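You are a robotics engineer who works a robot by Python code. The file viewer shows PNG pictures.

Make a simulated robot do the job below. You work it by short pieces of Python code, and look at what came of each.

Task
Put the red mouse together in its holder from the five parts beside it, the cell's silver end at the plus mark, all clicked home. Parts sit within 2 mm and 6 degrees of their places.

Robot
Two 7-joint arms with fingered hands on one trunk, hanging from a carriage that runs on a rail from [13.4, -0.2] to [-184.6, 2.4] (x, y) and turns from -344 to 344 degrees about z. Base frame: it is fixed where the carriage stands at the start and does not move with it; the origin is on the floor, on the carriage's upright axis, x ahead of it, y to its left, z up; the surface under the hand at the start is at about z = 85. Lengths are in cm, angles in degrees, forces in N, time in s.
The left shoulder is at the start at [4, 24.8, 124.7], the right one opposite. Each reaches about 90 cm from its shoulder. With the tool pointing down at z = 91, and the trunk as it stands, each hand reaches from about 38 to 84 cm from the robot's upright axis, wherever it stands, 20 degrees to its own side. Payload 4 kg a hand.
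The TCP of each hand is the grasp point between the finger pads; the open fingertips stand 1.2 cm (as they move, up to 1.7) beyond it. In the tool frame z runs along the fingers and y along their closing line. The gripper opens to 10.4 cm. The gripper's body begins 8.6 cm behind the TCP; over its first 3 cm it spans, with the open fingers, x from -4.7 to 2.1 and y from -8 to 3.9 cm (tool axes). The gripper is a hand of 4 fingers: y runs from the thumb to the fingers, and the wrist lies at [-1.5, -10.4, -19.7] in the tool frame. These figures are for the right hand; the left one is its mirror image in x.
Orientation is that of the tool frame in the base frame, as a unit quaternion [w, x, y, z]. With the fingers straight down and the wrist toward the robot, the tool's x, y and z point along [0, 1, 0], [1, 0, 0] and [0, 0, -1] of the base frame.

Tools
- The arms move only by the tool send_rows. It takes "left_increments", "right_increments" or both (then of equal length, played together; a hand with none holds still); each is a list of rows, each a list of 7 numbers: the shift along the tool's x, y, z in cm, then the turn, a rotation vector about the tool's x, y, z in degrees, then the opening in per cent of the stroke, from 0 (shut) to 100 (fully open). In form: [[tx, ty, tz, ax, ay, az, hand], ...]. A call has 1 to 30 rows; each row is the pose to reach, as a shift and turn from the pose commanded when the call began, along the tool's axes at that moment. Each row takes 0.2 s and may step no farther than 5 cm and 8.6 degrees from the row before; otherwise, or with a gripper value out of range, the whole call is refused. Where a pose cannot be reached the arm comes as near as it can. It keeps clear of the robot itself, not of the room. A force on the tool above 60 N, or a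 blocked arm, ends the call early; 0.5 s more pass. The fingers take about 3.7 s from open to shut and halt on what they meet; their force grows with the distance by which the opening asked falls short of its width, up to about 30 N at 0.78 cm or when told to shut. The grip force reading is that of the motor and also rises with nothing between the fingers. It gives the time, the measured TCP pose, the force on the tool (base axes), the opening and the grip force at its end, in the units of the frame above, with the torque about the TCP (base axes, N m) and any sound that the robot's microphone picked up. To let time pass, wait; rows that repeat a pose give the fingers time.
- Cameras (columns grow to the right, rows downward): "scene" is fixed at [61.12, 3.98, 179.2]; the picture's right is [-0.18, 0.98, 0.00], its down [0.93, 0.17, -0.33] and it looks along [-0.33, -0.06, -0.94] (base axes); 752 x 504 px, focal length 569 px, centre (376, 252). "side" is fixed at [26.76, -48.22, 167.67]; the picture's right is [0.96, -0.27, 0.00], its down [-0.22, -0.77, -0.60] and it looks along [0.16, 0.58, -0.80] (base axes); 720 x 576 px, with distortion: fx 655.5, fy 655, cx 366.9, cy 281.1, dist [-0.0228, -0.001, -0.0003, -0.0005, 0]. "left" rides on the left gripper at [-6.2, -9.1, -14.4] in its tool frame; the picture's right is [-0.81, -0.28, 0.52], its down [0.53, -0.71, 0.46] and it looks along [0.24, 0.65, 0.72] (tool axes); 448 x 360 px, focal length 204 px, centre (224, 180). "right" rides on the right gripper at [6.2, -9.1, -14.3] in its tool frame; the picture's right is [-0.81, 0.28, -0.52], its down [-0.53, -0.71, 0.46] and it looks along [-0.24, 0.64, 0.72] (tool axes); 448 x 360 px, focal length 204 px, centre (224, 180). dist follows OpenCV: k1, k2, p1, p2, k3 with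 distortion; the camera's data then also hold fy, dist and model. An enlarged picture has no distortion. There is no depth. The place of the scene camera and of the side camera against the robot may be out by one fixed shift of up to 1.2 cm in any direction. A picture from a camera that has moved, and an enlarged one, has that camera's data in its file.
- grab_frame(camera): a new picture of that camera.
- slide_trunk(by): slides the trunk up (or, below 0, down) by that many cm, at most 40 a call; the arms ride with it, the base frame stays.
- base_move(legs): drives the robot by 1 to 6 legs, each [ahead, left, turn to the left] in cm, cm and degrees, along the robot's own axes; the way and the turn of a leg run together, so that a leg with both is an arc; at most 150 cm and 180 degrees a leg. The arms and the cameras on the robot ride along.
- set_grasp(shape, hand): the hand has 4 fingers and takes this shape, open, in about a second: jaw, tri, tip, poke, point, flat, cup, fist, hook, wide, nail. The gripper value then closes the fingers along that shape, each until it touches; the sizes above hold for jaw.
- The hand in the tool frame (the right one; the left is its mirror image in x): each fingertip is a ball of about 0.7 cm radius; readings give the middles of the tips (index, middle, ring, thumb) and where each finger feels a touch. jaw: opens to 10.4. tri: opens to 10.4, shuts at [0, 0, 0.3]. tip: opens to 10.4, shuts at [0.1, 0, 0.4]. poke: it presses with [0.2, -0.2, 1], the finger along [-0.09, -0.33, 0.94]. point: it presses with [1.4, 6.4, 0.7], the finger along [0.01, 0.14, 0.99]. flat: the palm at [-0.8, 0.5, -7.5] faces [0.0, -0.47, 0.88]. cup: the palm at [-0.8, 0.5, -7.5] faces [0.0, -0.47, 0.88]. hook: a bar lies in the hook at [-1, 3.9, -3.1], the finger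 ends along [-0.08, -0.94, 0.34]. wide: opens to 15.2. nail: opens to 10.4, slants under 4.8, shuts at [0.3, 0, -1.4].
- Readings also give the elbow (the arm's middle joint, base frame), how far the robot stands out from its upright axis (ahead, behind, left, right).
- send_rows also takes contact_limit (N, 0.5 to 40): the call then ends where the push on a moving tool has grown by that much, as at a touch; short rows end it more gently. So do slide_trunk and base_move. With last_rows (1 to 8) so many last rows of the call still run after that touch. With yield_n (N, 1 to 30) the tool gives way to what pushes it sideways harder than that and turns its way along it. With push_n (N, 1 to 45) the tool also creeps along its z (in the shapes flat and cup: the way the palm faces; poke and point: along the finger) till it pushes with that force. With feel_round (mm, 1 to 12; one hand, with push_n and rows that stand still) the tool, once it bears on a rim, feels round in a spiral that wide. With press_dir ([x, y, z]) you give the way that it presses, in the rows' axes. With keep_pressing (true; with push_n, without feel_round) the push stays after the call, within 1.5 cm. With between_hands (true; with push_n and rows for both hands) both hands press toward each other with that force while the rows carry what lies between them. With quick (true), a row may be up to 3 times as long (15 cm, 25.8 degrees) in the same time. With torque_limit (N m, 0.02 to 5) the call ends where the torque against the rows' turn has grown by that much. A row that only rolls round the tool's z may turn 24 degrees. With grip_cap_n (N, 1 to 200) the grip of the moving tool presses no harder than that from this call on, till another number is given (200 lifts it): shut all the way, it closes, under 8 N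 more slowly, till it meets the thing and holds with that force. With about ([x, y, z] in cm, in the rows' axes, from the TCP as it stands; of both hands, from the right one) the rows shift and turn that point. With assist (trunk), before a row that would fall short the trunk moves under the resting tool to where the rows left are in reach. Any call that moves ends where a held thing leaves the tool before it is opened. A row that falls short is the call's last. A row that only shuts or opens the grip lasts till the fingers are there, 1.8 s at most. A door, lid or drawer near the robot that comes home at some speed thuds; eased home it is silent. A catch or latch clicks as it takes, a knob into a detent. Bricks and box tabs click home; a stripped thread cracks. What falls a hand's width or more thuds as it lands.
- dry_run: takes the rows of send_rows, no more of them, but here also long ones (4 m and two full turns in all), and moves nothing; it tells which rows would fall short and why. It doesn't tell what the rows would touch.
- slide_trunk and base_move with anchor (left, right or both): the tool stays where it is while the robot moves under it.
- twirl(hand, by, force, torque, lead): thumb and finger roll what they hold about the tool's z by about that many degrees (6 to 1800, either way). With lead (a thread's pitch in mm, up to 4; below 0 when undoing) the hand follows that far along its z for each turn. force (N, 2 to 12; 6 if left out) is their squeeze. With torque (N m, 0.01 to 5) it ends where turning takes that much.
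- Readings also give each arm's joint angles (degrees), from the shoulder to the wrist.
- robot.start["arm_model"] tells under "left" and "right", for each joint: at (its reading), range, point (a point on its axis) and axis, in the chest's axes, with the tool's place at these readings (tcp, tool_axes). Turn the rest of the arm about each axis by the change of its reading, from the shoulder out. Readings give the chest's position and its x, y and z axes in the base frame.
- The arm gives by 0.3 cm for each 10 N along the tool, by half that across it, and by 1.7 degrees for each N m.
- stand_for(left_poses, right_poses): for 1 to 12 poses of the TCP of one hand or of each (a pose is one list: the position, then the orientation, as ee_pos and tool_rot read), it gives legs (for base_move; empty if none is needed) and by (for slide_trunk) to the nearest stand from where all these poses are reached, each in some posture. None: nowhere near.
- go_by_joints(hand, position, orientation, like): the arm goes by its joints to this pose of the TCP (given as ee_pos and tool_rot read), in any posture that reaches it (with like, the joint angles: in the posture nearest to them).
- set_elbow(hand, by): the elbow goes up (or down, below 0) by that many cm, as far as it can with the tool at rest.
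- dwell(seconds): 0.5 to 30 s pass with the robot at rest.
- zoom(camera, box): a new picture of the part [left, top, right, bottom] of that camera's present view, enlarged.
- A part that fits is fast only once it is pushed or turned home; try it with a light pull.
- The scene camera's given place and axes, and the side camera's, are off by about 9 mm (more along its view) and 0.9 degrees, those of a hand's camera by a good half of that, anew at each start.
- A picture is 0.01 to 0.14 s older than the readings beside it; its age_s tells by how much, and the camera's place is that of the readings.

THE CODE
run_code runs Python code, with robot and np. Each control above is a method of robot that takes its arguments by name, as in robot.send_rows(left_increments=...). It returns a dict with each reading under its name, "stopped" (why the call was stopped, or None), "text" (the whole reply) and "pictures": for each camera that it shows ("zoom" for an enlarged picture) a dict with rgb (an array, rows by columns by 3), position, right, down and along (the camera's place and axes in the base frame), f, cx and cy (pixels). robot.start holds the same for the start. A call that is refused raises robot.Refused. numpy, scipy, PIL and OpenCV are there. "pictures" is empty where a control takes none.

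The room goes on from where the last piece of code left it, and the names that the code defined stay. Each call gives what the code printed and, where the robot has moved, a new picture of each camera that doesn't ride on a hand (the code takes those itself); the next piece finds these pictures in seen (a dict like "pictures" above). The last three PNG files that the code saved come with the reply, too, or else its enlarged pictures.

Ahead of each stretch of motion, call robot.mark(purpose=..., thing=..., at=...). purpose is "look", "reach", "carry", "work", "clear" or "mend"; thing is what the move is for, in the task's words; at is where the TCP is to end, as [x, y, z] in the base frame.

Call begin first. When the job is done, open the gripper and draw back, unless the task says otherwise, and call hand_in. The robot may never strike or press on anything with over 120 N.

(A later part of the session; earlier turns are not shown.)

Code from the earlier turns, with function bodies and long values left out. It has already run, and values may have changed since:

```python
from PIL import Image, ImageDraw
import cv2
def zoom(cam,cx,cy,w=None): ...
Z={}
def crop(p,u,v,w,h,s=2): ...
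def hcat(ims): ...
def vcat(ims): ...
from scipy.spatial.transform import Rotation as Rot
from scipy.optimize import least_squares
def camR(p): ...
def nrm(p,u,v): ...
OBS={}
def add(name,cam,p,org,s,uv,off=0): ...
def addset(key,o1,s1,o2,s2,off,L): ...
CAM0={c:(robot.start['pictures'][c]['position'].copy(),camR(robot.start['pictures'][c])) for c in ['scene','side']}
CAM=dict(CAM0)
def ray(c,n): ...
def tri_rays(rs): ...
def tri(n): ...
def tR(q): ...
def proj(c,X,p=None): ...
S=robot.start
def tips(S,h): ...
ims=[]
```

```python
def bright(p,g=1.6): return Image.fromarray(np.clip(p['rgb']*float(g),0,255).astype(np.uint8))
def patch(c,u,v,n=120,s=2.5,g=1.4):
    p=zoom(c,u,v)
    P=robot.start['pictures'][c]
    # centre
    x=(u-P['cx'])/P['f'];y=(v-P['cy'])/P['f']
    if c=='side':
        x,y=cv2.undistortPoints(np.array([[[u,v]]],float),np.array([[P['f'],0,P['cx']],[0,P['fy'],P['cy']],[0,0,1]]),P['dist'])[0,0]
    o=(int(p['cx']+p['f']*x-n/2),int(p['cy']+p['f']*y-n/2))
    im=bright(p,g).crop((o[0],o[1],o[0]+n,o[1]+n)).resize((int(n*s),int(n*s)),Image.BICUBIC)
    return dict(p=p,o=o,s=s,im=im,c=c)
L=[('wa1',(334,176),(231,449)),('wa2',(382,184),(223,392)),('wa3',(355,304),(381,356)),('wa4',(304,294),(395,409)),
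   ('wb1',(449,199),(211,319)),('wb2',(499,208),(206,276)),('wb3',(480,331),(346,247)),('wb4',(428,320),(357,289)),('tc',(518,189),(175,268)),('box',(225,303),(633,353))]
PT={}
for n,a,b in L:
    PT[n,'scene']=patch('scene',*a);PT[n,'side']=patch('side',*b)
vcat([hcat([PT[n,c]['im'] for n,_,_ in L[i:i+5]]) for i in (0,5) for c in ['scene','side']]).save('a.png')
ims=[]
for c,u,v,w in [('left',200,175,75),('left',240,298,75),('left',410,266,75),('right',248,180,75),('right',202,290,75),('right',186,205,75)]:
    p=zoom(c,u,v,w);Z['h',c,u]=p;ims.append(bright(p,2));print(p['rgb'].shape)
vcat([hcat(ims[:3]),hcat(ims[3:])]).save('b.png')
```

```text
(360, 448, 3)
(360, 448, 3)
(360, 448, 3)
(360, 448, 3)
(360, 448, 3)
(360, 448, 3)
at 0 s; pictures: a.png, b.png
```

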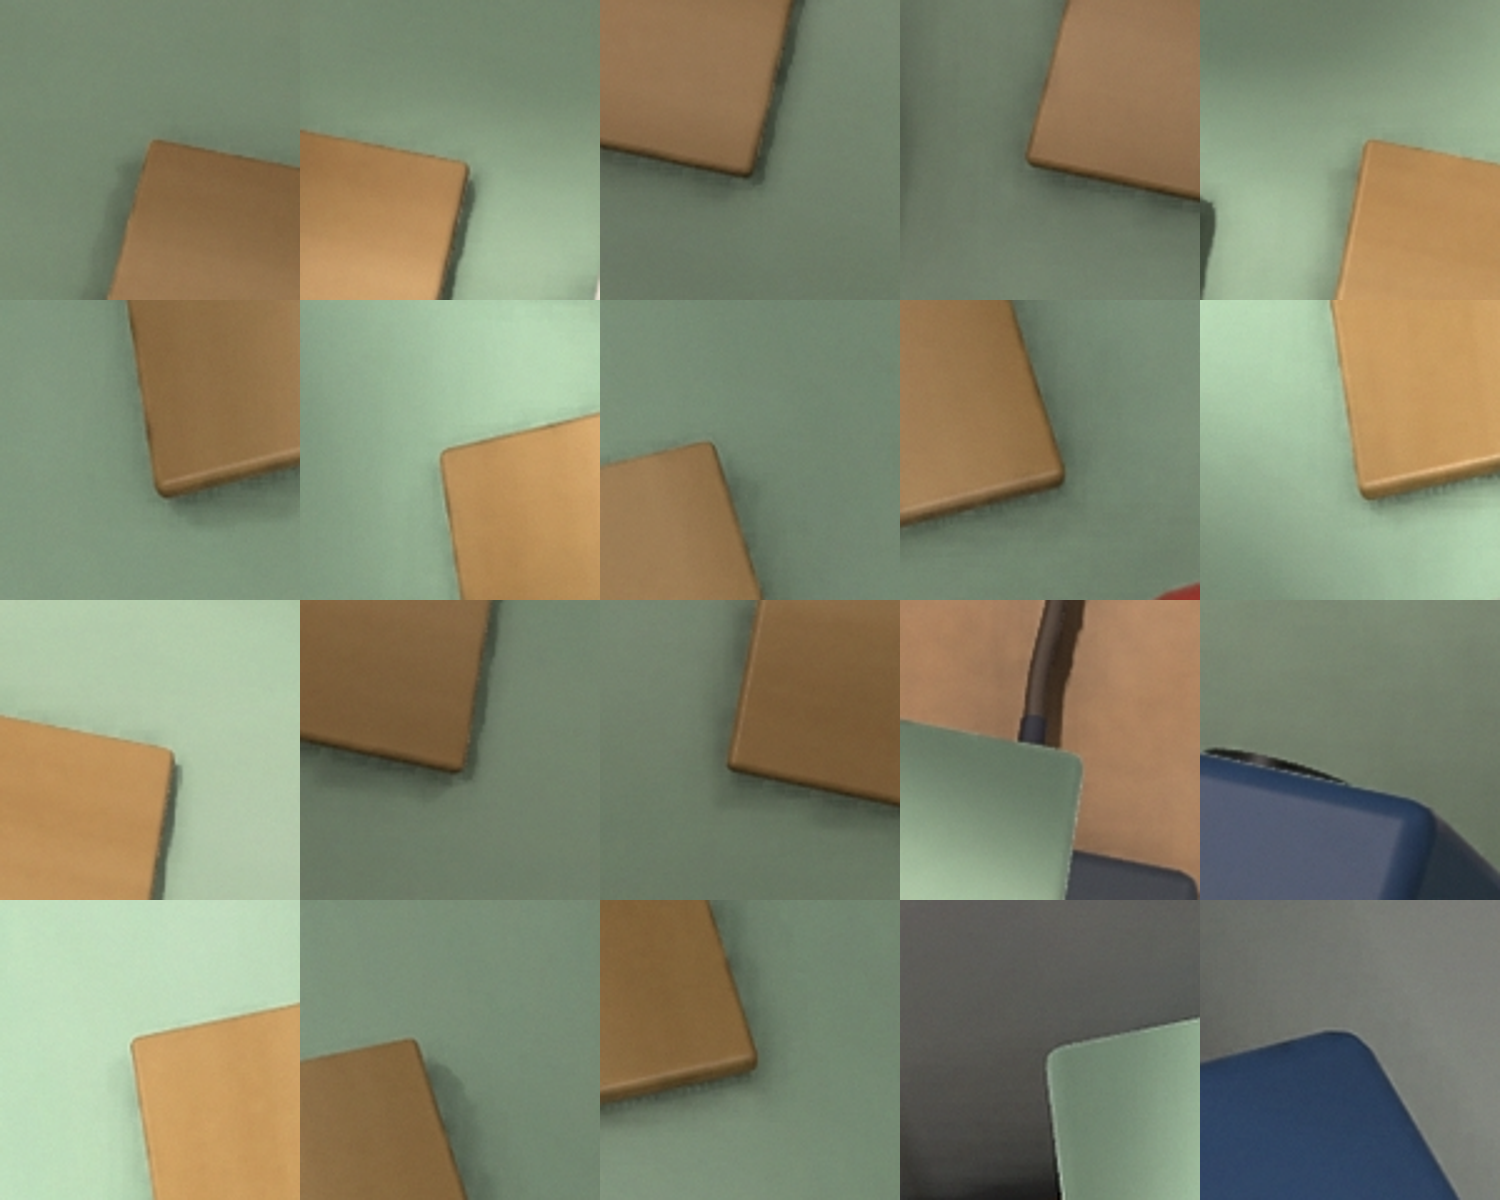

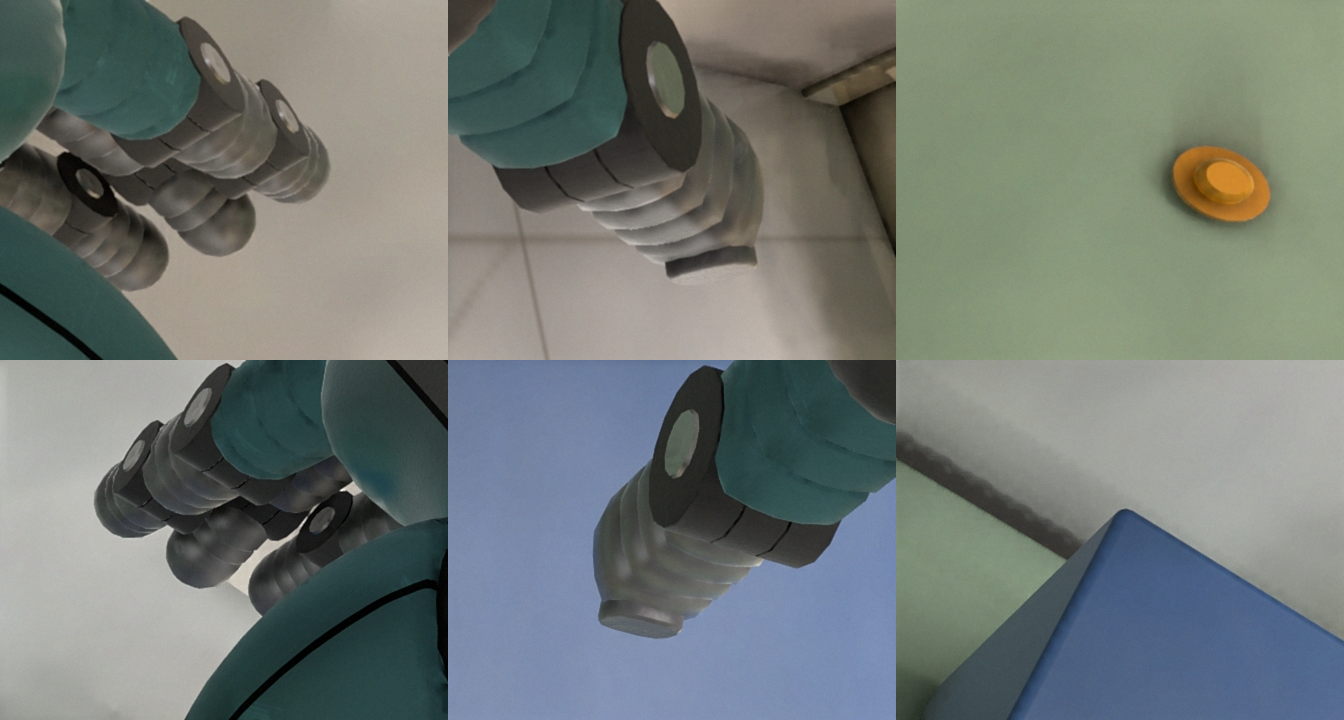

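```python
for n,a,b in [('wa1',(153,141),(156,184)),('wa2',(168,164),(142,152)),('wa3',(151,171),(113,142)),('wa4',(129,158),(162,172)),('wb1',(167,141),(161,187)),
  ('wb2',(174,150),(133,140)),('wb3',(163,165),(116,139)),('wb4',(129,164),(156,155)),('tc',(183,157),(147,150))]:
    for c,uv in (('scene',a),('side',b)):
        q=PT[n,c];add(n,c,q['p'],q['o'],q['s'],uv)
def pose(S,h): return np.array(S[h+'_ee_pos'],float),tR(S[h+'_tool_rot'])
for h in ['left','right']:
    t,R=pose(S,h);P=S['pictures'][h]
    CAM0[h]=(R.T@(P['position']-t),R.T@camR(P));print(CAM0[h])
CAM=dict(CAM0)
# obs: (cam, toolpose|None, n, point(name or xyz), sigma_cm)
BA=[]
for n in OBS:
    for c in OBS[n]: BA.append((c,None,OBS[n][c],n,0.05 if n[0] in 'wt' else 0.025))
TL,TRr=tips(S,'left'),tips(S,'right')
def ob(c,p,uv,X,s,tp=None): BA.append((c,tp,nrm(p,*uv),X,s))
p=Z['tipsleft','side'];ob('side',p,(127,355),TL[3],.1);ob('side',p,(581,289),TL[0],.1);ob('side',p,(560,252),TL[1],.15)
p=Z['tipsright','side'];ob('side',p,(535,381),TRr[2],.1);ob('side',p,(471,317),TRr[1],.1)
p=Z['tipsright','scene'];ob('scene',p,(539,35),TRr[3],.12);ob('scene',p,(436,430),TRr[0],.12)
p=Z['tipsleft','scene'];ob('scene',p,(242,139),TL[3],.15)
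pl,pr=pose(S,'left'),pose(S,'right')
p=Z['h','left',200];ob('left',p,(296,168),TL[0],.1,pl);ob('left',p,(220,220),TL[1],.1,pl);ob('left',p,(133,256),TL[2],.1,pl)
ob('left',Z['h','left',240],(254,190),TL[3],.15,pl)
ob('left',Z['h','left',410],(334,180),'lenstop',.04,pl)
p=Z['h','right',248];ob('right',p,(129,142),TRr[0],.1,pr);ob('right',p,(201,192),TRr[1],.1,pr);ob('right',p,(283,228),TRr[2],.1,pr)
ob('right',Z['h','right',202],(205,186),TRr[3],.15,pr)
ob('right',Z['h','right',186],(229,153),'boxc',.2,pr)
q=PT['box','side'];ob('side',q['p'],(q['o'][0]+148/2.5,q['o'][1]+135/2.5),'boxc',.2)
FLAT=[(['wa1','wa2','wa3','wa4','wb1','wb2','wb3','wb4'],.05),(['r1','r2','r3','r4','plus'],.01),(['h1','h2','hc','bc1','bc2','bc3','bc4'],.02)]
cams=['scene','side','left','right']
def wcam(C,c,tp):
    o,R=C[c]
    if tp is not None: return tp[0]+tp[1]@o,tp[1]@R
    return o,R
def ray(c,n,tp=None):
    o,R=wcam(CAM,c,tp);d=R@np.array([n[0],n[1],1]);return o,d/np.linalg.norm(d)
PTS={}
def solve(verbose=True):
    global CAM
    names=sorted({b[3] for b in BA if isinstance(b[3],str)})
    X0=np.array([tri_rays([ray(b[0],b[2],b[1]) for b in BA if isinstance(b[3],str) and b[3]==n])[0] for n in names])
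    ix={n:i for i,n in enumerate(names)}
    def un(x):
        C={c:(CAM0[c][0]+x[6*i:6*i+3]+(x[24:27] if i<2 else 0),Rot.from_rotvec(np.radians(x[6*i+3:6*i+6])).as_matrix()@CAM0[c][1]) for i,c in enumerate(cams)}
        return C,x[27:].reshape(-1,3)
    def f(x):
        C,X=un(x);r=[]
        for c,tp,n,P,s in BA:
            o,R=wcam(C,c,tp);q=R.T@((X[ix[P]] if isinstance(P,str) else P)-o)
            r+=list((q[:2]-n*q[2])/s)
        for i in range(4):
            k=1 if i<2 else .55
            r+=list(x[6*i:6*i+3]/(.7*k))+list(x[6*i+3:6*i+6]/(.6*k))
        r+=list(x[24:27]/.6)
        for L,s in FLAT:
            z=np.array([X[ix[n],2] for n in L]);r+=list((z-z.mean())/s)
        return np.array(r)
    res=least_squares(f,np.r_[np.zeros(27),X0.ravel()])
    CAM,X=un(res.x);cov=np.linalg.inv(res.jac.T@res.jac);sd=np.sqrt(np.diag(cov))
    PTS.update({n:X[ix[n]] for n in names})
    print(res.cost,res.x[:27].reshape(-1,3))
    for k,b in enumerate(BA):
        e=res.fun[2*k:2*k+2]
        if np.abs(e).max()>1.5 or (not isinstance(b[3],str) and verbose>1): print('res',b[0],b[3],e*b[4])
    if verbose:
        for n in names: print(n,X[ix[n]],sd[27+3*ix[n]:30+3*ix[n]])
solve(2)
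```

```text
(array([ -6.21,  -9.08, -14.24]), array([[-0.81,  0.53,  0.24],
       [-0.28, -0.71,  0.64],
       [ 0.52,  0.46,  0.73]]))
(array([  6.27,  -9.22, -14.13]), array([[-0.81, -0.53, -0.24],
       [ 0.27, -0.71,  0.65],
       [-0.52,  0.46,  0.72]]))
16.278236367368454 [[ 0.27  0.29 -1.36]
 [ 0.16 -0.48  0.71]
 [-0.42 -0.47  0.61]
 [-0.55  0.52 -0.09]
 [-0.15  0.41  0.27]
 [-0.11  0.04 -0.05]
 [ 0.01  0.08 -0.64]
 [-0.14 -0.06 -0.05]
 [-0.11 -0.14 -0.56]]
res side [ 51.97  26.51 111.81] [ 0.01 -0.03]
res side [ 63.64  25.99 111.66] [-0.06  0.06]
res side [ 63.81  27.77 111.61] [-0.03 -0.  ]
res side [ 67.5  -24.53 109.02] [-0.03  0.01]
res side [ 67.45 -22.87 108.65] [ 0.   -0.03]
res scene [ 55.66 -21.8  108.83] [-0.1   0.11]
res scene [ 67.43 -21.17 108.7 ] [-0.   -0.09]
res scene [ 51.97  26.51 111.81] [0.06 0.11]
res left [ 63.64  25.99 111.66] [0.03 0.04]
res left [ 63.81  27.77 111.61] [-0.05 -0.01]
res left [ 63.84  29.39 112.01] [-0.01 -0.  ]
res left [ 51.97  26.51 111.81] [ 0.1  -0.11]
res right [ 67.43 -21.17 108.7 ] [-0.   -0.03]
res right [ 67.45 -22.87 108.65] [ 0.01 -0.03]
res right [ 67.5  -24.53 109.02] [ 0.02 -0.01]
res right [ 55.66 -21.8  108.83] [-0.01  0.09]
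bc1 [29.96 -7.89 85.3 ] [0.11 0.1  0.18]
bc2 [34.15 -8.39 85.3 ] [0.1  0.09 0.18]
bc3 [34.54 -5.21 85.3 ] [0.1  0.1  0.18]
bc4 [30.37 -4.69 85.3 ] [0.11 0.1  0.18]
boxc [ 66.98 -19.64  99.91] [0.33 0.17 0.52]
cellplus [46.44  5.99 85.92] [0.08 0.1  0.17]
h1 [30.63 -7.36 85.3 ] [0.11 0.1  0.18]
h2 [33.63 -7.73 85.3 ] [0.1  0.09 0.18]
hc [32.23 -6.65 85.3 ] [0.1  0.1  0.18]
l1 [ 38.95 -20.52  87.03] [0.1  0.08 0.18]
l2 [ 37.21 -16.67  87.  ] [0.1  0.08 0.18]
lenstop [51.2  10.63 85.99] [0.08 0.11 0.18]
lj [ 38.08 -18.6   87.03] [0.1  0.08 0.18]
plus [22.68  4.4  85.77] [0.12 0.12 0.19]
post1 [24.31  1.2  86.7 ] [0.11 0.11 0.19]
post2 [24.37  4.21 86.71] [0.11 0.12 0.19]
r1 [22.04  3.81 85.77] [0.12 0.12 0.19]
r2 [22.04  4.97 85.77] [0.12 0.12 0.19]
r3 [23.06  4.94 85.76] [0.11 0.12 0.19]
r4 [23.06  3.79 85.77] [0.12 0.12 0.19]
ring [25.24  2.71 85.98] [0.11 0.12 0.19]
s1 [ 34.73 -20.6   87.03] [0.11 0.09 0.19]
s2 [ 34.37 -19.77  87.04] [0.11 0.09 0.19]
s3 [ 36.11 -19.    87.03] [0.11 0.09 0.19]
s4 [ 36.49 -19.82  87.03] [0.11 0.09 0.19]
tc [13.47 20.94 84.71] [0.14 0.18 0.25]
wa1 [ 17.51 -12.2   85.12] [0.15 0.11 0.2 ]
wa2 [17.64 -3.25 85.11] [0.14 0.12 0.2 ]
wa3 [40.2  -3.59 85.11] [0.1  0.1  0.19]
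wa4 [ 40.06 -12.53  85.11] [0.1  0.09 0.2 ]
wb1 [17.83  8.88 85.11] [0.13 0.14 0.2 ]
wb2 [17.95 17.86 85.1 ] [0.13 0.16 0.2 ]
wb3 [40.49 17.5  85.11] [0.1  0.14 0.2 ]
wb4 [40.38  8.54 85.12] [0.09 0.12 0.2 ]
at 0 s; pictures: none, as the robot has not moved
```

```python
def gam(p,g=0.6,k=1.0): return Image.fromarray(np.clip(255*k*(p['rgb']/255.)**g,0,255).astype(np.uint8))
def view(p,box,s,g=0.65,grid=0):
    im=gam(p,g).crop(box).resize((int((box[2]-box[0])*s),int((box[3]-box[1])*s)),Image.BICUBIC)
    return im
view(Z['base','scene'],(236,50,536,450),4).save('a.png')
view(Z['base','side'],(100,120,610,460),3.5).save('b.png')
```

```text
at 0 s; pictures: a.png, b.png
```

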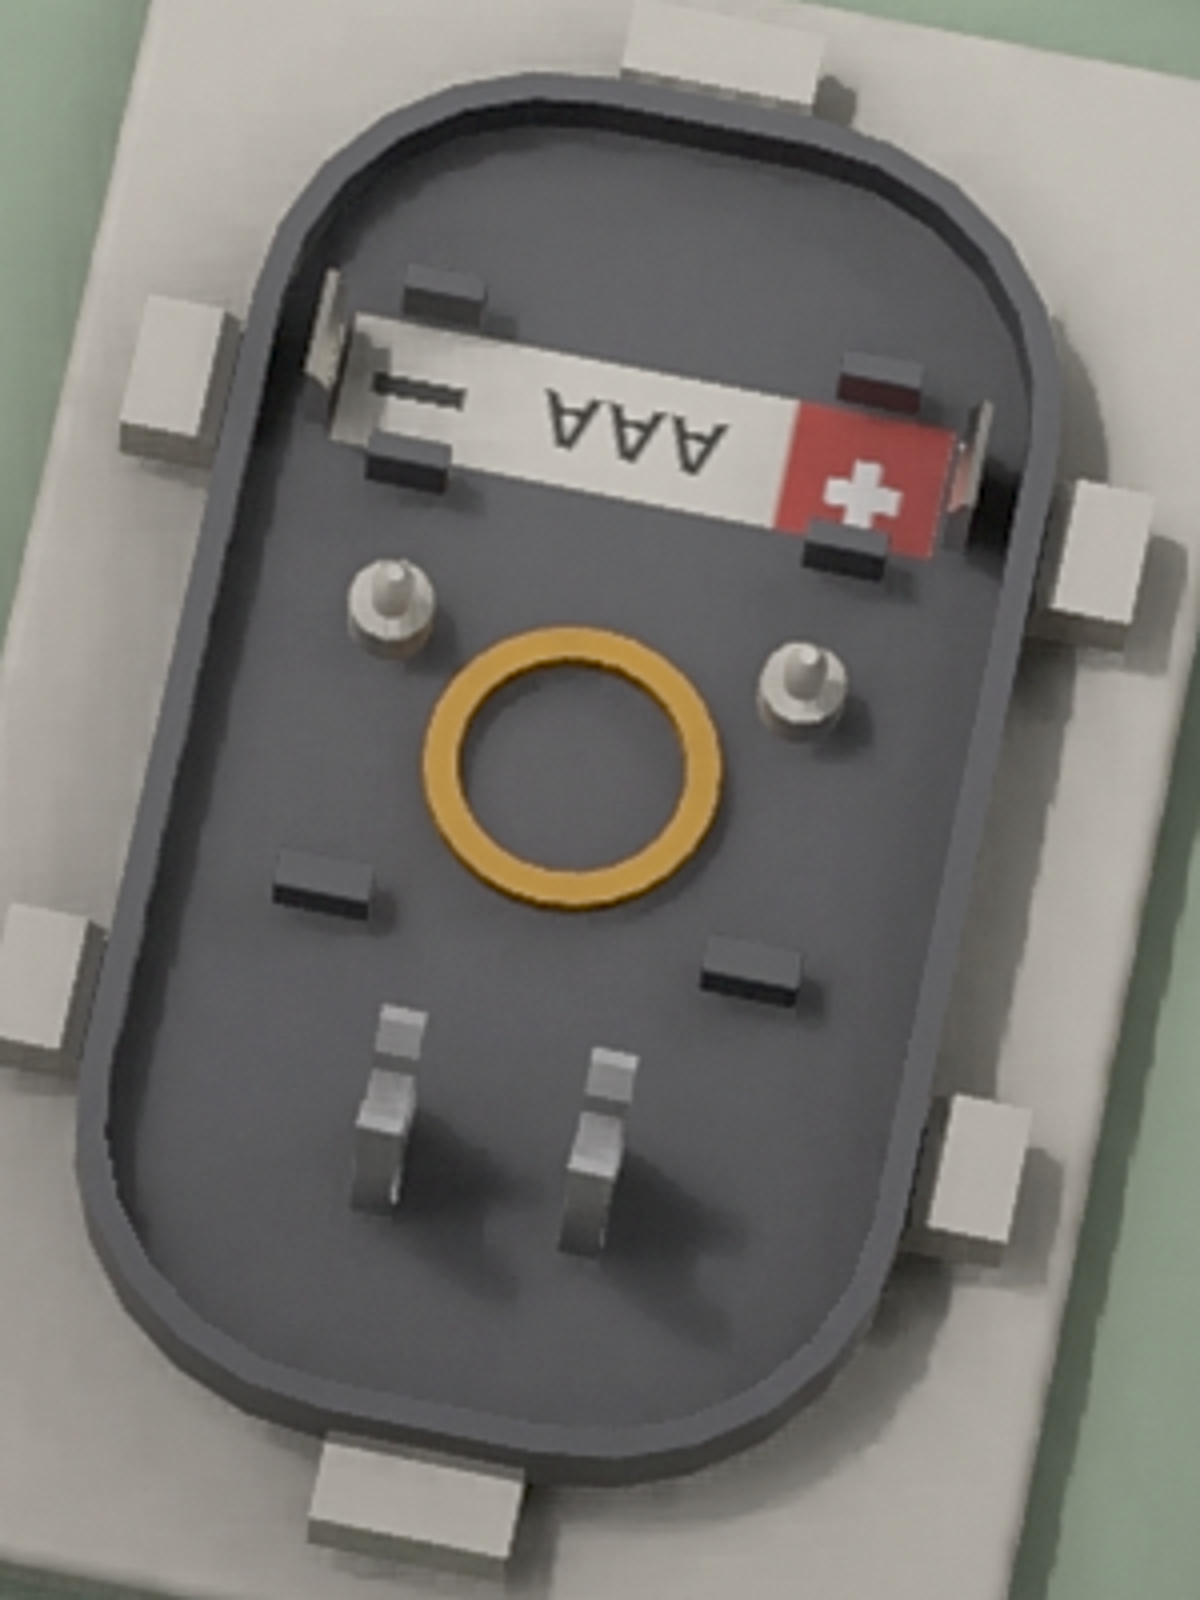

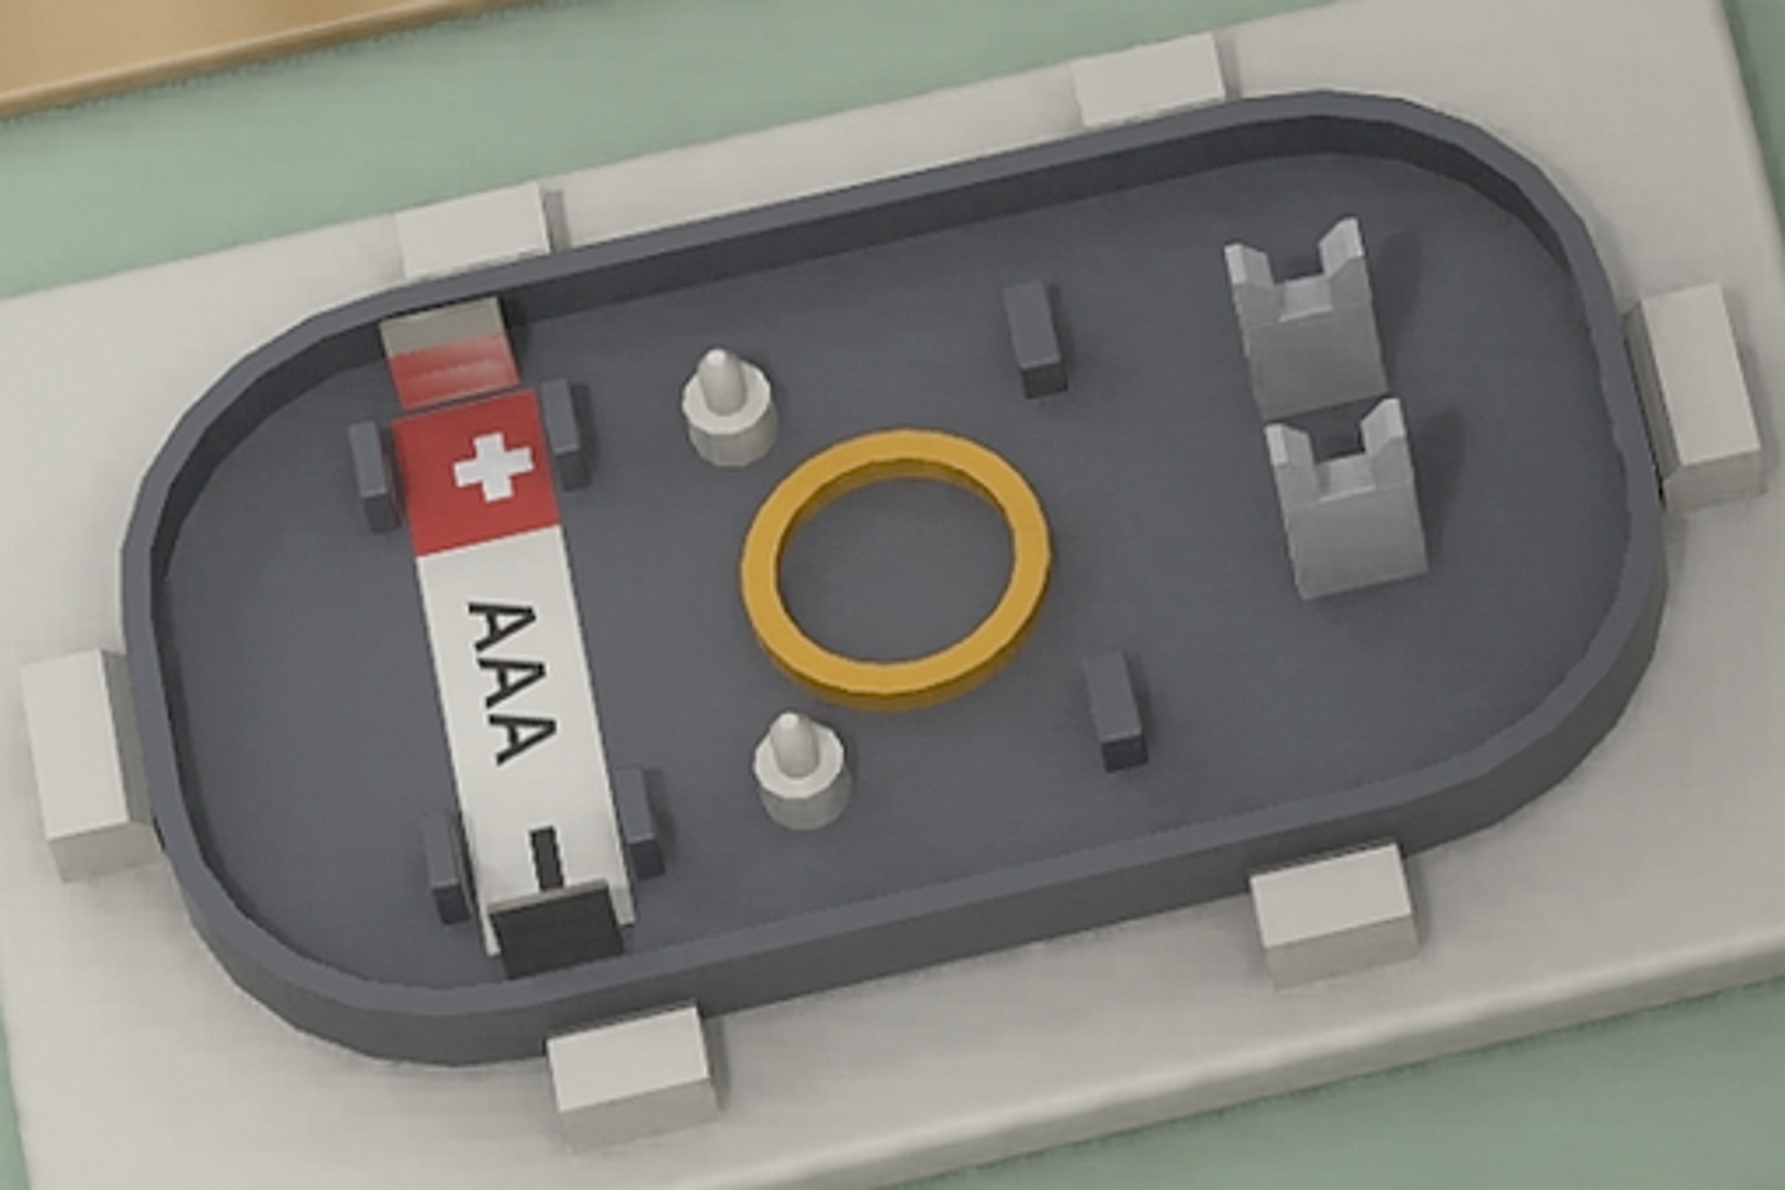

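```python
old=set(OBS)
addset('base',(236,50),4,(100,120),3.5,0,[('p1tip',(397,568),(790,720)),('p2tip',(811,654),(717,357)),('p1sh',(391,602),(799,764)),('p2sh',(803,686),(727,401)),('ringc',(573,765),(896,561)),
('sup1',(324,873),(1112,696)),('sup2',(752,958),(1032,324)),('f1a',(404,1010),(1277,443)),('f1b',(380,1128),(1394,416)),('f2a',(615,1053),(1236,263)),('f2b',(591,1173),(1353,237)),
('cm1',(333,271),(489,907)),('cm2',(310,370),(607,884)),('cp1',(986,402),(381,323)),('cp2',(968,503),(498,299)),
('k1',(445,282),(440,853)),('k2',(408,450),(635,807)),('k3',(881,369),(370,461)),('k4',(846,539),(559,418)),
('Bf1',(326,1441),(1682,466)),('Bf2',(525,1480),(1642,300)),('Bf3',(511,1556),(1720,283)),('Bf4',(309,1517),(1761,451)),
('Ba1',(149,295),(559,1112)),('Ba2',(226,308),(548,1040)),('Ba3',(199,435),(696,1006)),('Ba4',(121,421),(710,1077)),
('Bb1',(10,904),(1266,950)),('Bb2',(88,920),(1251,878)),('Bb3',(59,1051),(1396,844)),
('Bc2',(1153,494),(394,214)),('Bc3',(1128,624),(538,183)),('Bc4',(1051,609),(548,248)),
('Bd1',(956,1094),(1085,125)),('Bd2',(1032,1109),(1073,63)),('Bd3',(1006,1243),(1213,33)),('Bd4',(928,1227),(1226,96)),
('Br2',(827,35),(21,665)),('Br3',(813,107),(102,649)),('Br4',(622,68),(130,822))])
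addset('wheel',(276,152),3.5,(260,188),3.5,700,[('axle1',(207,346),(1104,404))])
for n in OBS:
    if n not in old:
        print(n,*tri(n))
        for c in OBS[n]: BA.append((c,None,OBS[n][c],n,0.025))
def onz(c,p,uv,z,tp=None):
    o,d=ray(c,nrm(p,*uv),tp);return o+d*(z-o[2])/d[2]
def projn(c,X,p,tp=None):
    o,R=wcam(CAM,c,tp);q=(np.array(X)-o)@R
    return np.stack([p['cx']+p['f']*q[...,0]/q[...,2],p['cy']+p['f']*q[...,1]/q[...,2]],-1)
def ortho(c,p,cx,cy,z,wx,wy,s=80,g=.65,tp=None):
    # picture right = +x, up = +y
    xs=cx+(np.arange(int(wx*s))-wx*s/2)/s;ys=cy-(np.arange(int(wy*s))-wy*s/2)/s
    X,Y=np.meshgrid(xs,ys);uv=projn(c,np.stack([X,Y,X*0+z],-1),p,tp).astype(np.float32)-0.5
    return Image.fromarray(cv2.remap(np.array(gam(p,g)),uv[...,0],uv[...,1],cv2.INTER_CUBIC))
za=tri('axle1')[0][2]
print('axle2',onz('scene',Z['wheel','scene'],(276+488/3.5,152+401/3.5),za))
vcat([ortho(c,Z['base',c],25.5,2.7,86.25,12,7.5,100) for c in ['scene','side']]).save('a.png')
hcat([ortho(c,Z['cell',c],48.5,7,85.3,8,11,100) for c in ['scene','side']]).save('b.png')
vcat([ortho(c,Z['cover',c],38.5,-18.4,87.03,14,11,70) for c in ['scene','side']]).save('c.png')
```

```text
p1tip [24.31  1.21 86.74] 0.012716701026415114
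p2tip [24.36  4.23 86.71] 0.00278470407524456
p1sh [24.31  1.21 86.13] 0.009456251445111837
p2sh [24.36  4.23 86.13] 0.012916222870517633
ringc [25.24  2.71 86.  ] 0.0023600769507974386
sup1 [26.48  1.12 86.18] 0.006382094363783372
sup2 [26.52  4.23 86.19] 0.0026451182368593317
f1a [27.93  1.9  87.62] 0.005586177259119904
f1b [28.78  1.91 87.55] 0.027349286384880295
f2a [27.96  3.41 87.62] 0.0045733595270526775
f2b [28.81  3.42 87.54] 0.030434430397881254
cm1 [22.1   0.34 86.7 ] 0.0034993806716274063
cm2 [22.89  0.32 86.68] 0.004459860459495059
cp1 [22.17  5.14 86.72] 0.016182332596276588
cp2 [22.97  5.14 86.69] 0.00031496744547158473
k1 [21.83  1.13 86.24] 0.002387690802427915
k2 [23.17  1.11 86.25] 0.007608440397965401
k3 [21.88  4.35 86.26] 0.005198303394974186
k4 [23.22  4.34 86.24] 0.01926919967483352
Bf1 [30.65  1.92 86.07] 7.872136856953852e-05
Bf2 [30.66  3.34 86.06] 0.012854760472985297
Bf3 [31.22  3.34 86.03] 0.010946352869049788
Bf4 [31.21  1.91 86.03] 0.004244331905750589
Ba1 [22.26 -0.96 86.04] 0.0090092357904254
Ba2 [22.27 -0.4  86.06] 0.004414178591326385
Ba3 [23.28 -0.4  86.04] 0.004234679150478477
Ba4 [23.28 -0.97 86.05] 0.0016372976045890822
Bb1 [27.1  -1.04 86.03] 0.0067514061567639175
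Bb2 [27.11 -0.47 86.04] 0.007119493454741699
Bb3 [28.12 -0.48 86.04] 0.012792856051446233
Bc2 [22.37  6.45 86.07] 0.009364239312778697
Bc3 [23.39  6.44 86.05] 0.010541571762109545
Bc4 [23.38  5.88 86.04] 0.019905453650687494
Bd1 [27.2   5.83 86.08] 0.006321959770469969
Bd2 [27.21  6.38 86.08] 0.0018448086025441256
Bd3 [28.23  6.37 86.04] 0.0048751357953699375
Bd4 [28.21  5.81 86.05] 0.011146068404799718
Br2 [19.28  3.51 86.08] 0.0018028555846971112
Br3 [19.84  3.51 86.03] 0.0036084628857057047
Br4 [19.81  2.08 86.03] 0.0019895843940635773
axle1 [36.42 11.99 86.53] 0.01653882644727587
axle2 [36.43 14.2  86.53]
at 0 s; pictures: a.png, b.png, c.png
```

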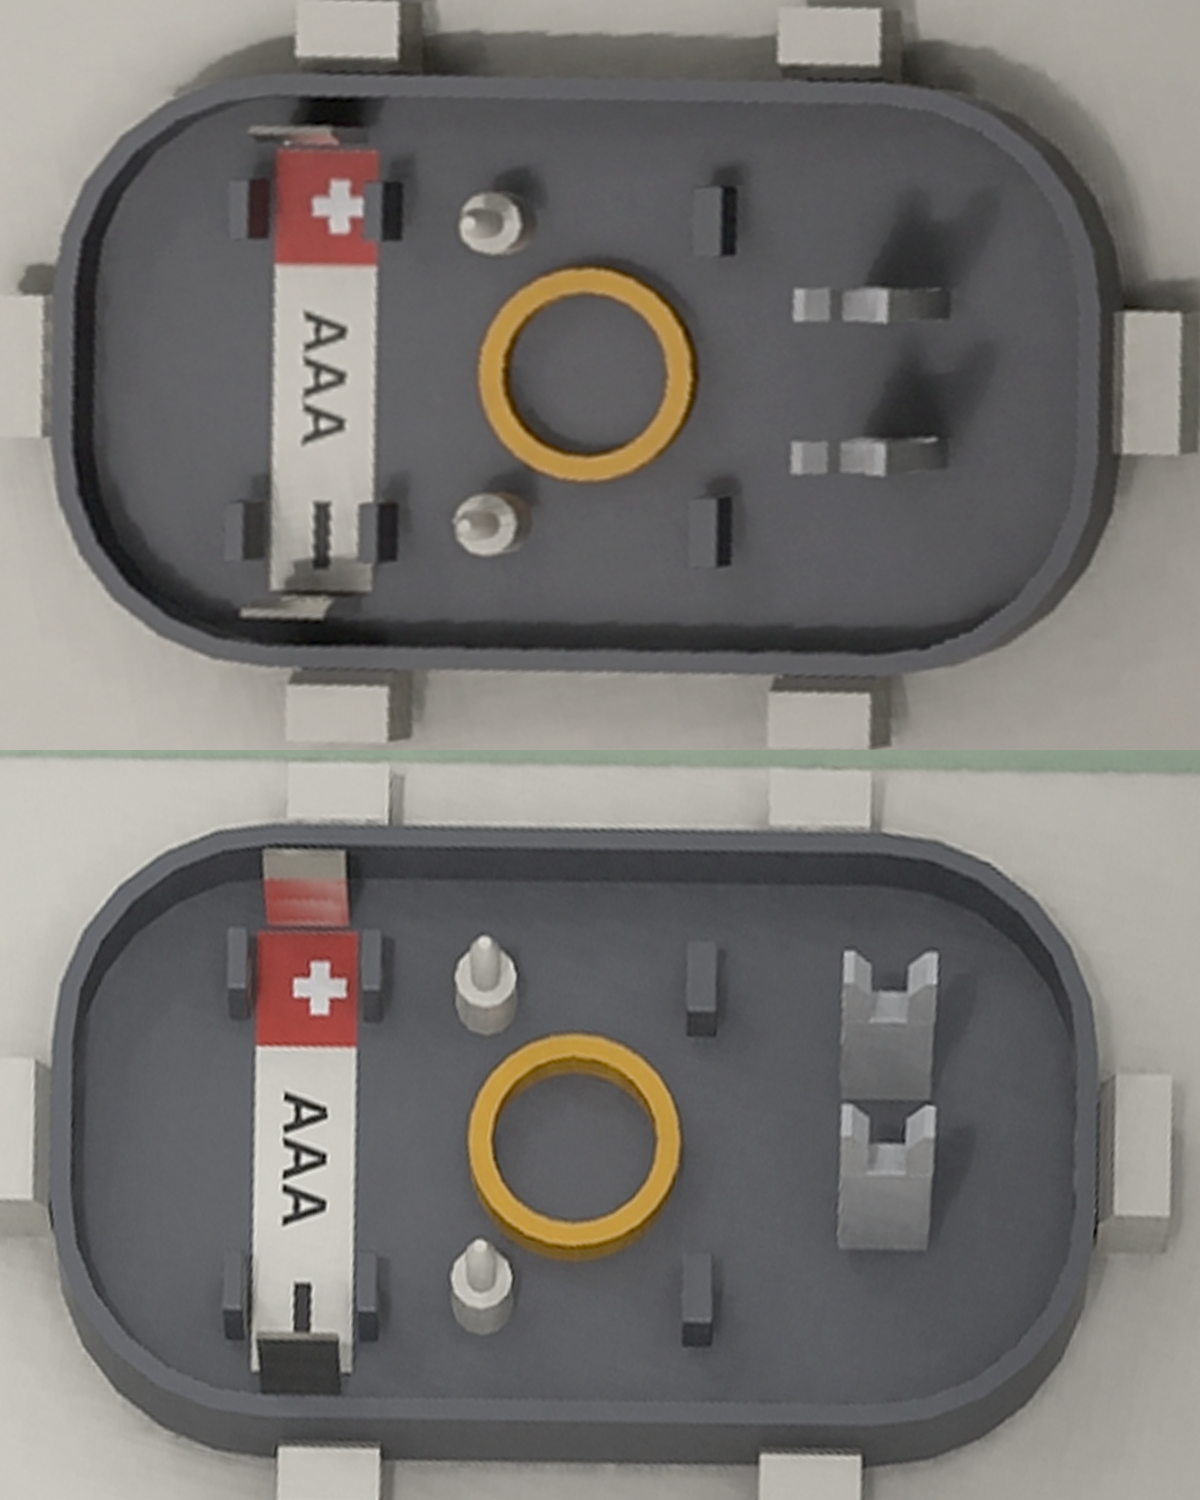

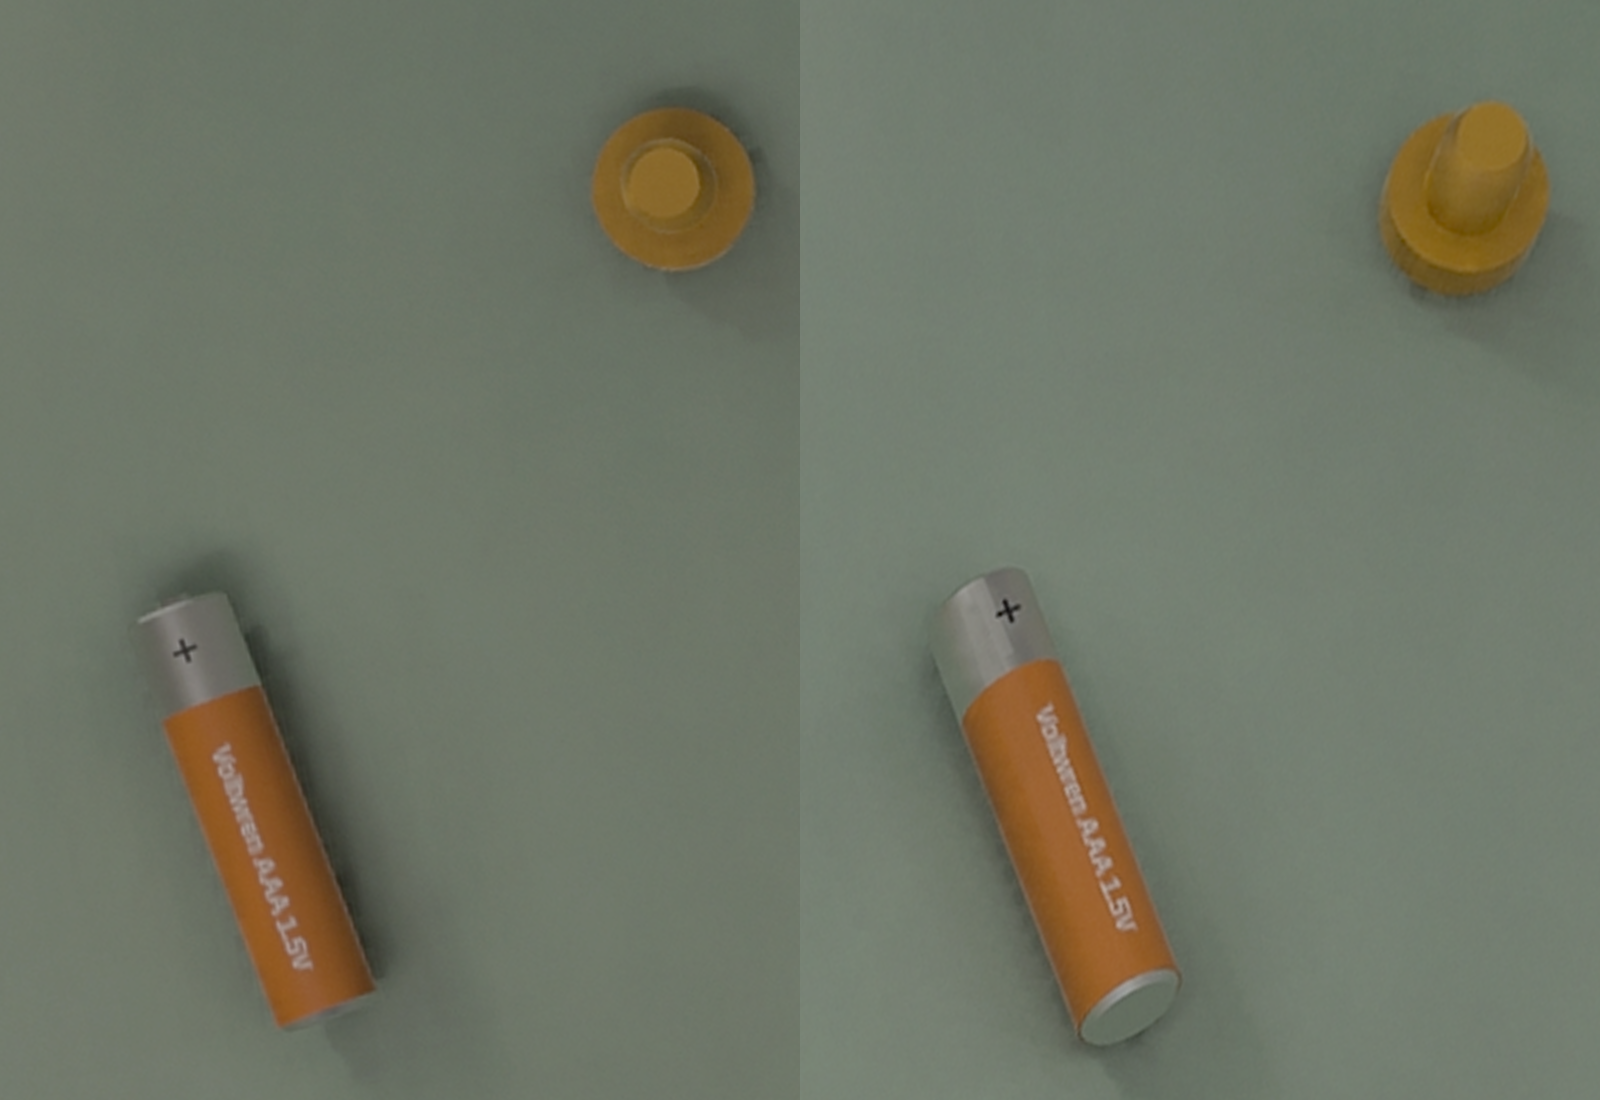

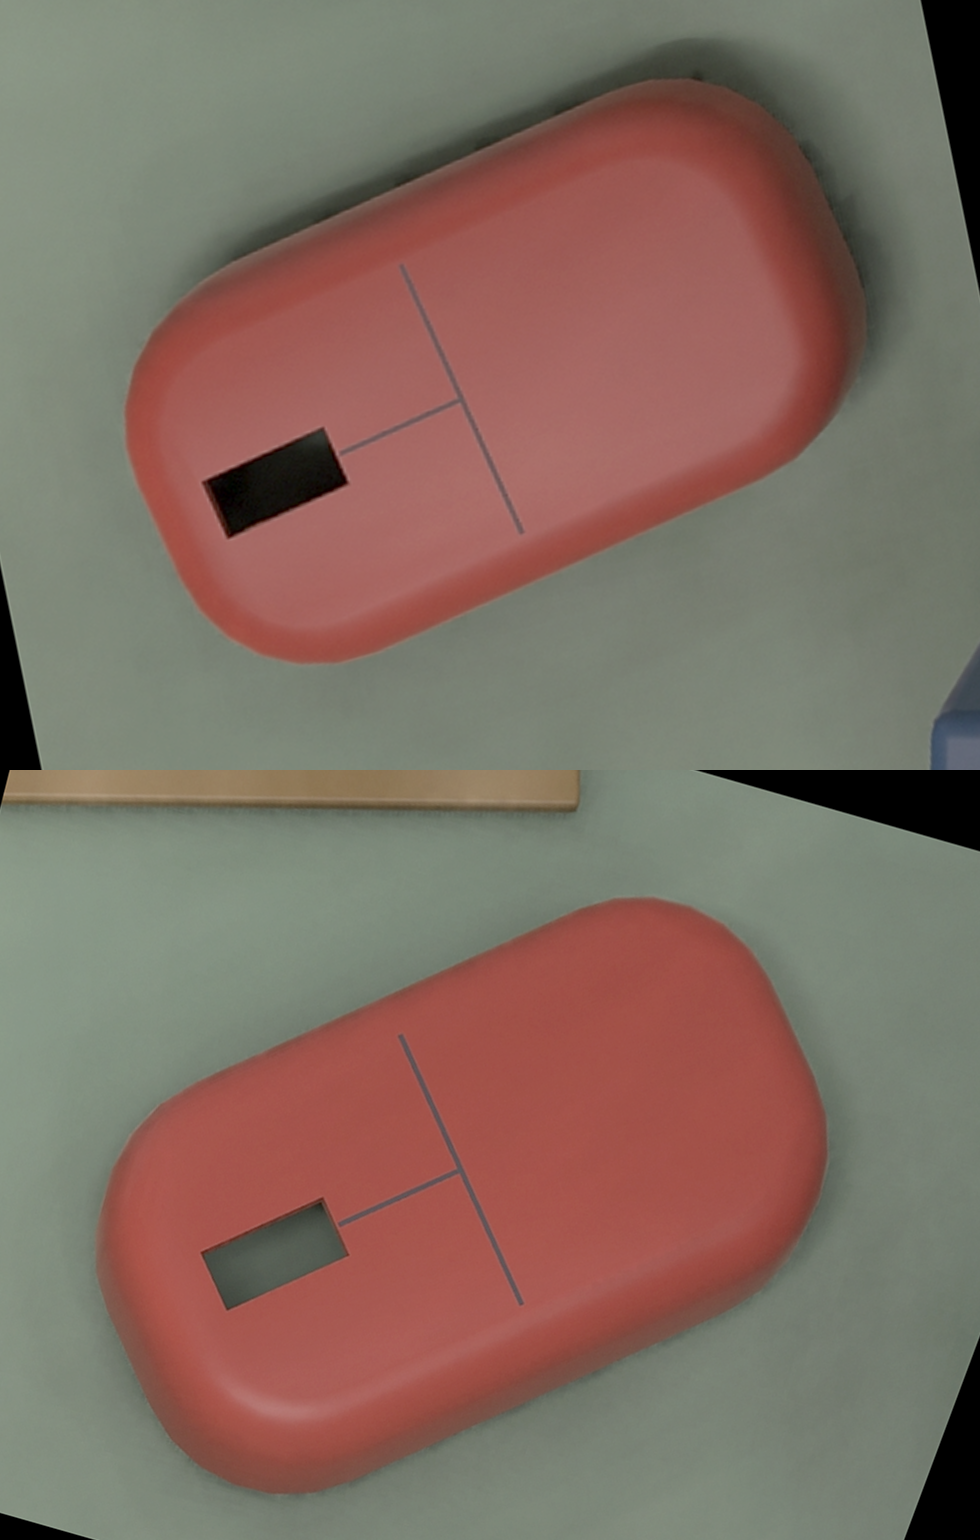

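```python
AM=S['arm_model']
def fk(h,q):
    m=AM[h];R=np.eye(3);t=np.zeros(3);pts=[]
    for i in range(7):
        a=np.array(m['axis'][i]);a=a/np.linalg.norm(a);p=np.array(m['point'][i])
        pts.append(R@p+t)
        Ri=Rot.from_rotvec(a*np.radians(q[i]-m['at'][i])).as_matrix()
        t=R@(p-Ri@p)+t;R=R@Ri
    return R@np.array(m['tcp'])+t,R@np.array(m['tool_axes']).T,np.array(pts)
def Rz(a): return Rot.from_euler('z',a,degrees=True).as_matrix()
R0=np.array([[0,1,0],[1,0,0],[0,0,-1.]]).T
def RH(a): return Rz(a)@R0
def quat(R):
    q=Rot.from_matrix(R).as_quat();return [q[3],q[0],q[1],q[2]]
def ik(h,P,R,base,q0):
    c=np.array([base[0],0,base[2]]);B=Rz(base[1]);P=B.T@(np.array(P)-c);R=B.T@R
    rg=np.array(AM[h]['range']);mid=rg.mean(1);hw=(rg[:,1]-rg[:,0])/2
    def f(q):
        t,M,_=fk(h,q);return np.r_[t-P,30*Rot.from_matrix(M@R.T).as_rotvec(),0.3*((q-mid)/hw)**5,0.001*(q-q0)]
    r=least_squares(f,np.clip(q0,rg[:,0]+1,rg[:,1]-1),bounds=(rg[:,0],rg[:,1]))
    return r.x,np.linalg.norm(r.fun[:6]),B@fk(h,r.x)[2][3]+c
seq=[('cell',(47,4.4,86),20),('cellin',(22.5,2.7,87),-1),('lens',(51,10.6,86),0),('lensin',(25,2.7,87),0),('board',(32.4,-5.4,86),-7),('mid',(29,0,92),-50),('boardin',(26.5,2.7,87),-91),('wheel',(36,13,87),0),('cover',(38,-18.5,86),-66),('m',(34,-10,95),-10),('m',(30,-5,95),40),('coverin',(25,2.7,88),89)]
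for base in [(-22,-22,124.7),(-25,-22,135)]:
    print(base);q=np.array(AM['left']['at'])
    for n,P,a in seq:
        q,e,el=ik('left',P,RH(a),base,q);print(n,q.round(0),round(e,2),el.round(0))
    q=np.array(AM['right']['at'])
    for n,P,a in seq[-4:]:
        q,e,el=ik('right',P,RH(a),base,q);print('R',n,q.round(0),round(e,2),el.round(0))
print(robot.stand_for(left_poses=[list(P)+quat(RH(a)) for n,P,a in seq])['text'])
ps=S['pictures']['scene']
print('wall',onz('scene',ps,(615,50),0),onz('scene',ps,(600,180),0))
hcat([view(Z['cell','side'],(360,130,450,220),8),view(Z['cell','scene'],(440,310,530,400),8)]).save('a.png')
hcat([view(Z['board','side'],(220,200,440,390),4),view(Z['board','scene'],(300,125,480,320),4)]).save('b.png')
```

```text
(-22, -22, 124.7)
cell [ 49.  41. -62.  88.  24. -83.  85.] 0.0 [ 18.  32. 109.]
cellin [ 52.  57. -87. 133.  19. -90. 101.] 0.0 [ 16.  39. 112.]
lens [ 59.  54. -76.  85.  39. -58.  66.] 0.0 [ 18.  37. 114.]
lensin [ 57.  57. -89. 130.  22. -87. 101.] 0.0 [ 16.  39. 114.]
board [ 61.  44. -88. 110.  27. -79.  90.] 0.0 [ 19.  32. 113.]
mid [ 61.  66. -81. 124.  48. -51.  40.] 0.0 [ 15.  43. 118.]
boardin [ 50.  68. -73. 114.  87. -44. -32.] 0.0 [ 13.  44. 116.]
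wheel [ 38.  70. -63. 119.  28. -68.  80.] 0.0 [ 11.  45. 115.]
cover [ 55.  27. -68.  78.  58. -51.   2.] 0.0 [ 19.  23. 108.]
m [ 73.  39. -86. 109.  38. -83.  85.] 0.0 [ 22.  28. 117.]
m [ 100.   27. -116.  107.   69.  -96.  143.] 0.0 [ 23.  22. 128.]
coverin [  69.   37.  -91.  100.   69. -115.  172.] 3.31 [ 21.  28. 115.]
R cover [  77.  -11. -105.   46. -127.   83.  -69.] 0.01 [  4. -27. 117.]
R m [  91.    5. -106.   85. -126.   64.  -98.] 0.0 [  3. -37. 124.]
R m [  95.    9. -110.   88. -101.   36. -154.] 0.01 [  2. -39. 126.]
R coverin [ 107.  -21. -146.   70. -162.  -33.  -97.] 0.02 [  4. -23. 131.]
(-25, -22, 135)
cell [ 39.  28. -48.  66.   9. -70.  76.] 0.0 [ 12.  26. 113.]
cellin [ 16.  46. -57. 116.   1. -79.  84.] 0.0 [  4.  38. 112.]
lens [ 40.  37. -50.  63.  25. -50.  51.] 0.0 [ 12.  31. 115.]
lensin [ 18.  45. -55. 113.   3. -78.  82.] 0.0 [  4.  38. 112.]
board [ 30.  32. -58.  93.   8. -70.  71.] 0.0 [  8.  29. 111.]
mid [ 34.  56. -61. 109.  40. -47.  28.] 0.0 [  9.  40. 119.]
boardin [ 28.  54. -54.  96.  82. -47. -47.] 0.0 [  8.  40. 117.]
wheel [  2.  36. -18. 102.   8. -65.  49.] 0.0 [ -1.  37. 108.]
cover [ 41.  10. -41.  54.  46. -49. -25.] 0.0 [ 10.  16. 112.]
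m [ 24.  15. -35.  96.  -0. -81.  47.] 0.0 [  5.  22. 107.]
m [  15.   -7.  -20.   95.  -39. -103.   71.] 0.0 [ -4.  13. 105.]
coverin [  11.  -16.   -5.   87.  -51. -113.  107.] 0.01 [ -7.  10. 105.]
R cover [  61.  -23.  -93.   16. -147.   68.  -77.] 2.74 [ -2. -20. 121.]
R m [  79.   -2. -109.   68. -133.   55. -101.] 0.0 [  0. -33. 128.]
R m [  83.    2. -115.   72. -100.   28. -162.] 0.01 [ -0. -35. 130.]
R coverin [  88.  -20. -147.   57. -164.  -30. -106.] 3.41 [  2. -24. 132.]
legs: []
by: 0.0
wall [-94.61  64.51   0.  ] [-39.27  62.87   0.  ]
at 0 s; pictures: scene, side, a.png, b.png
```

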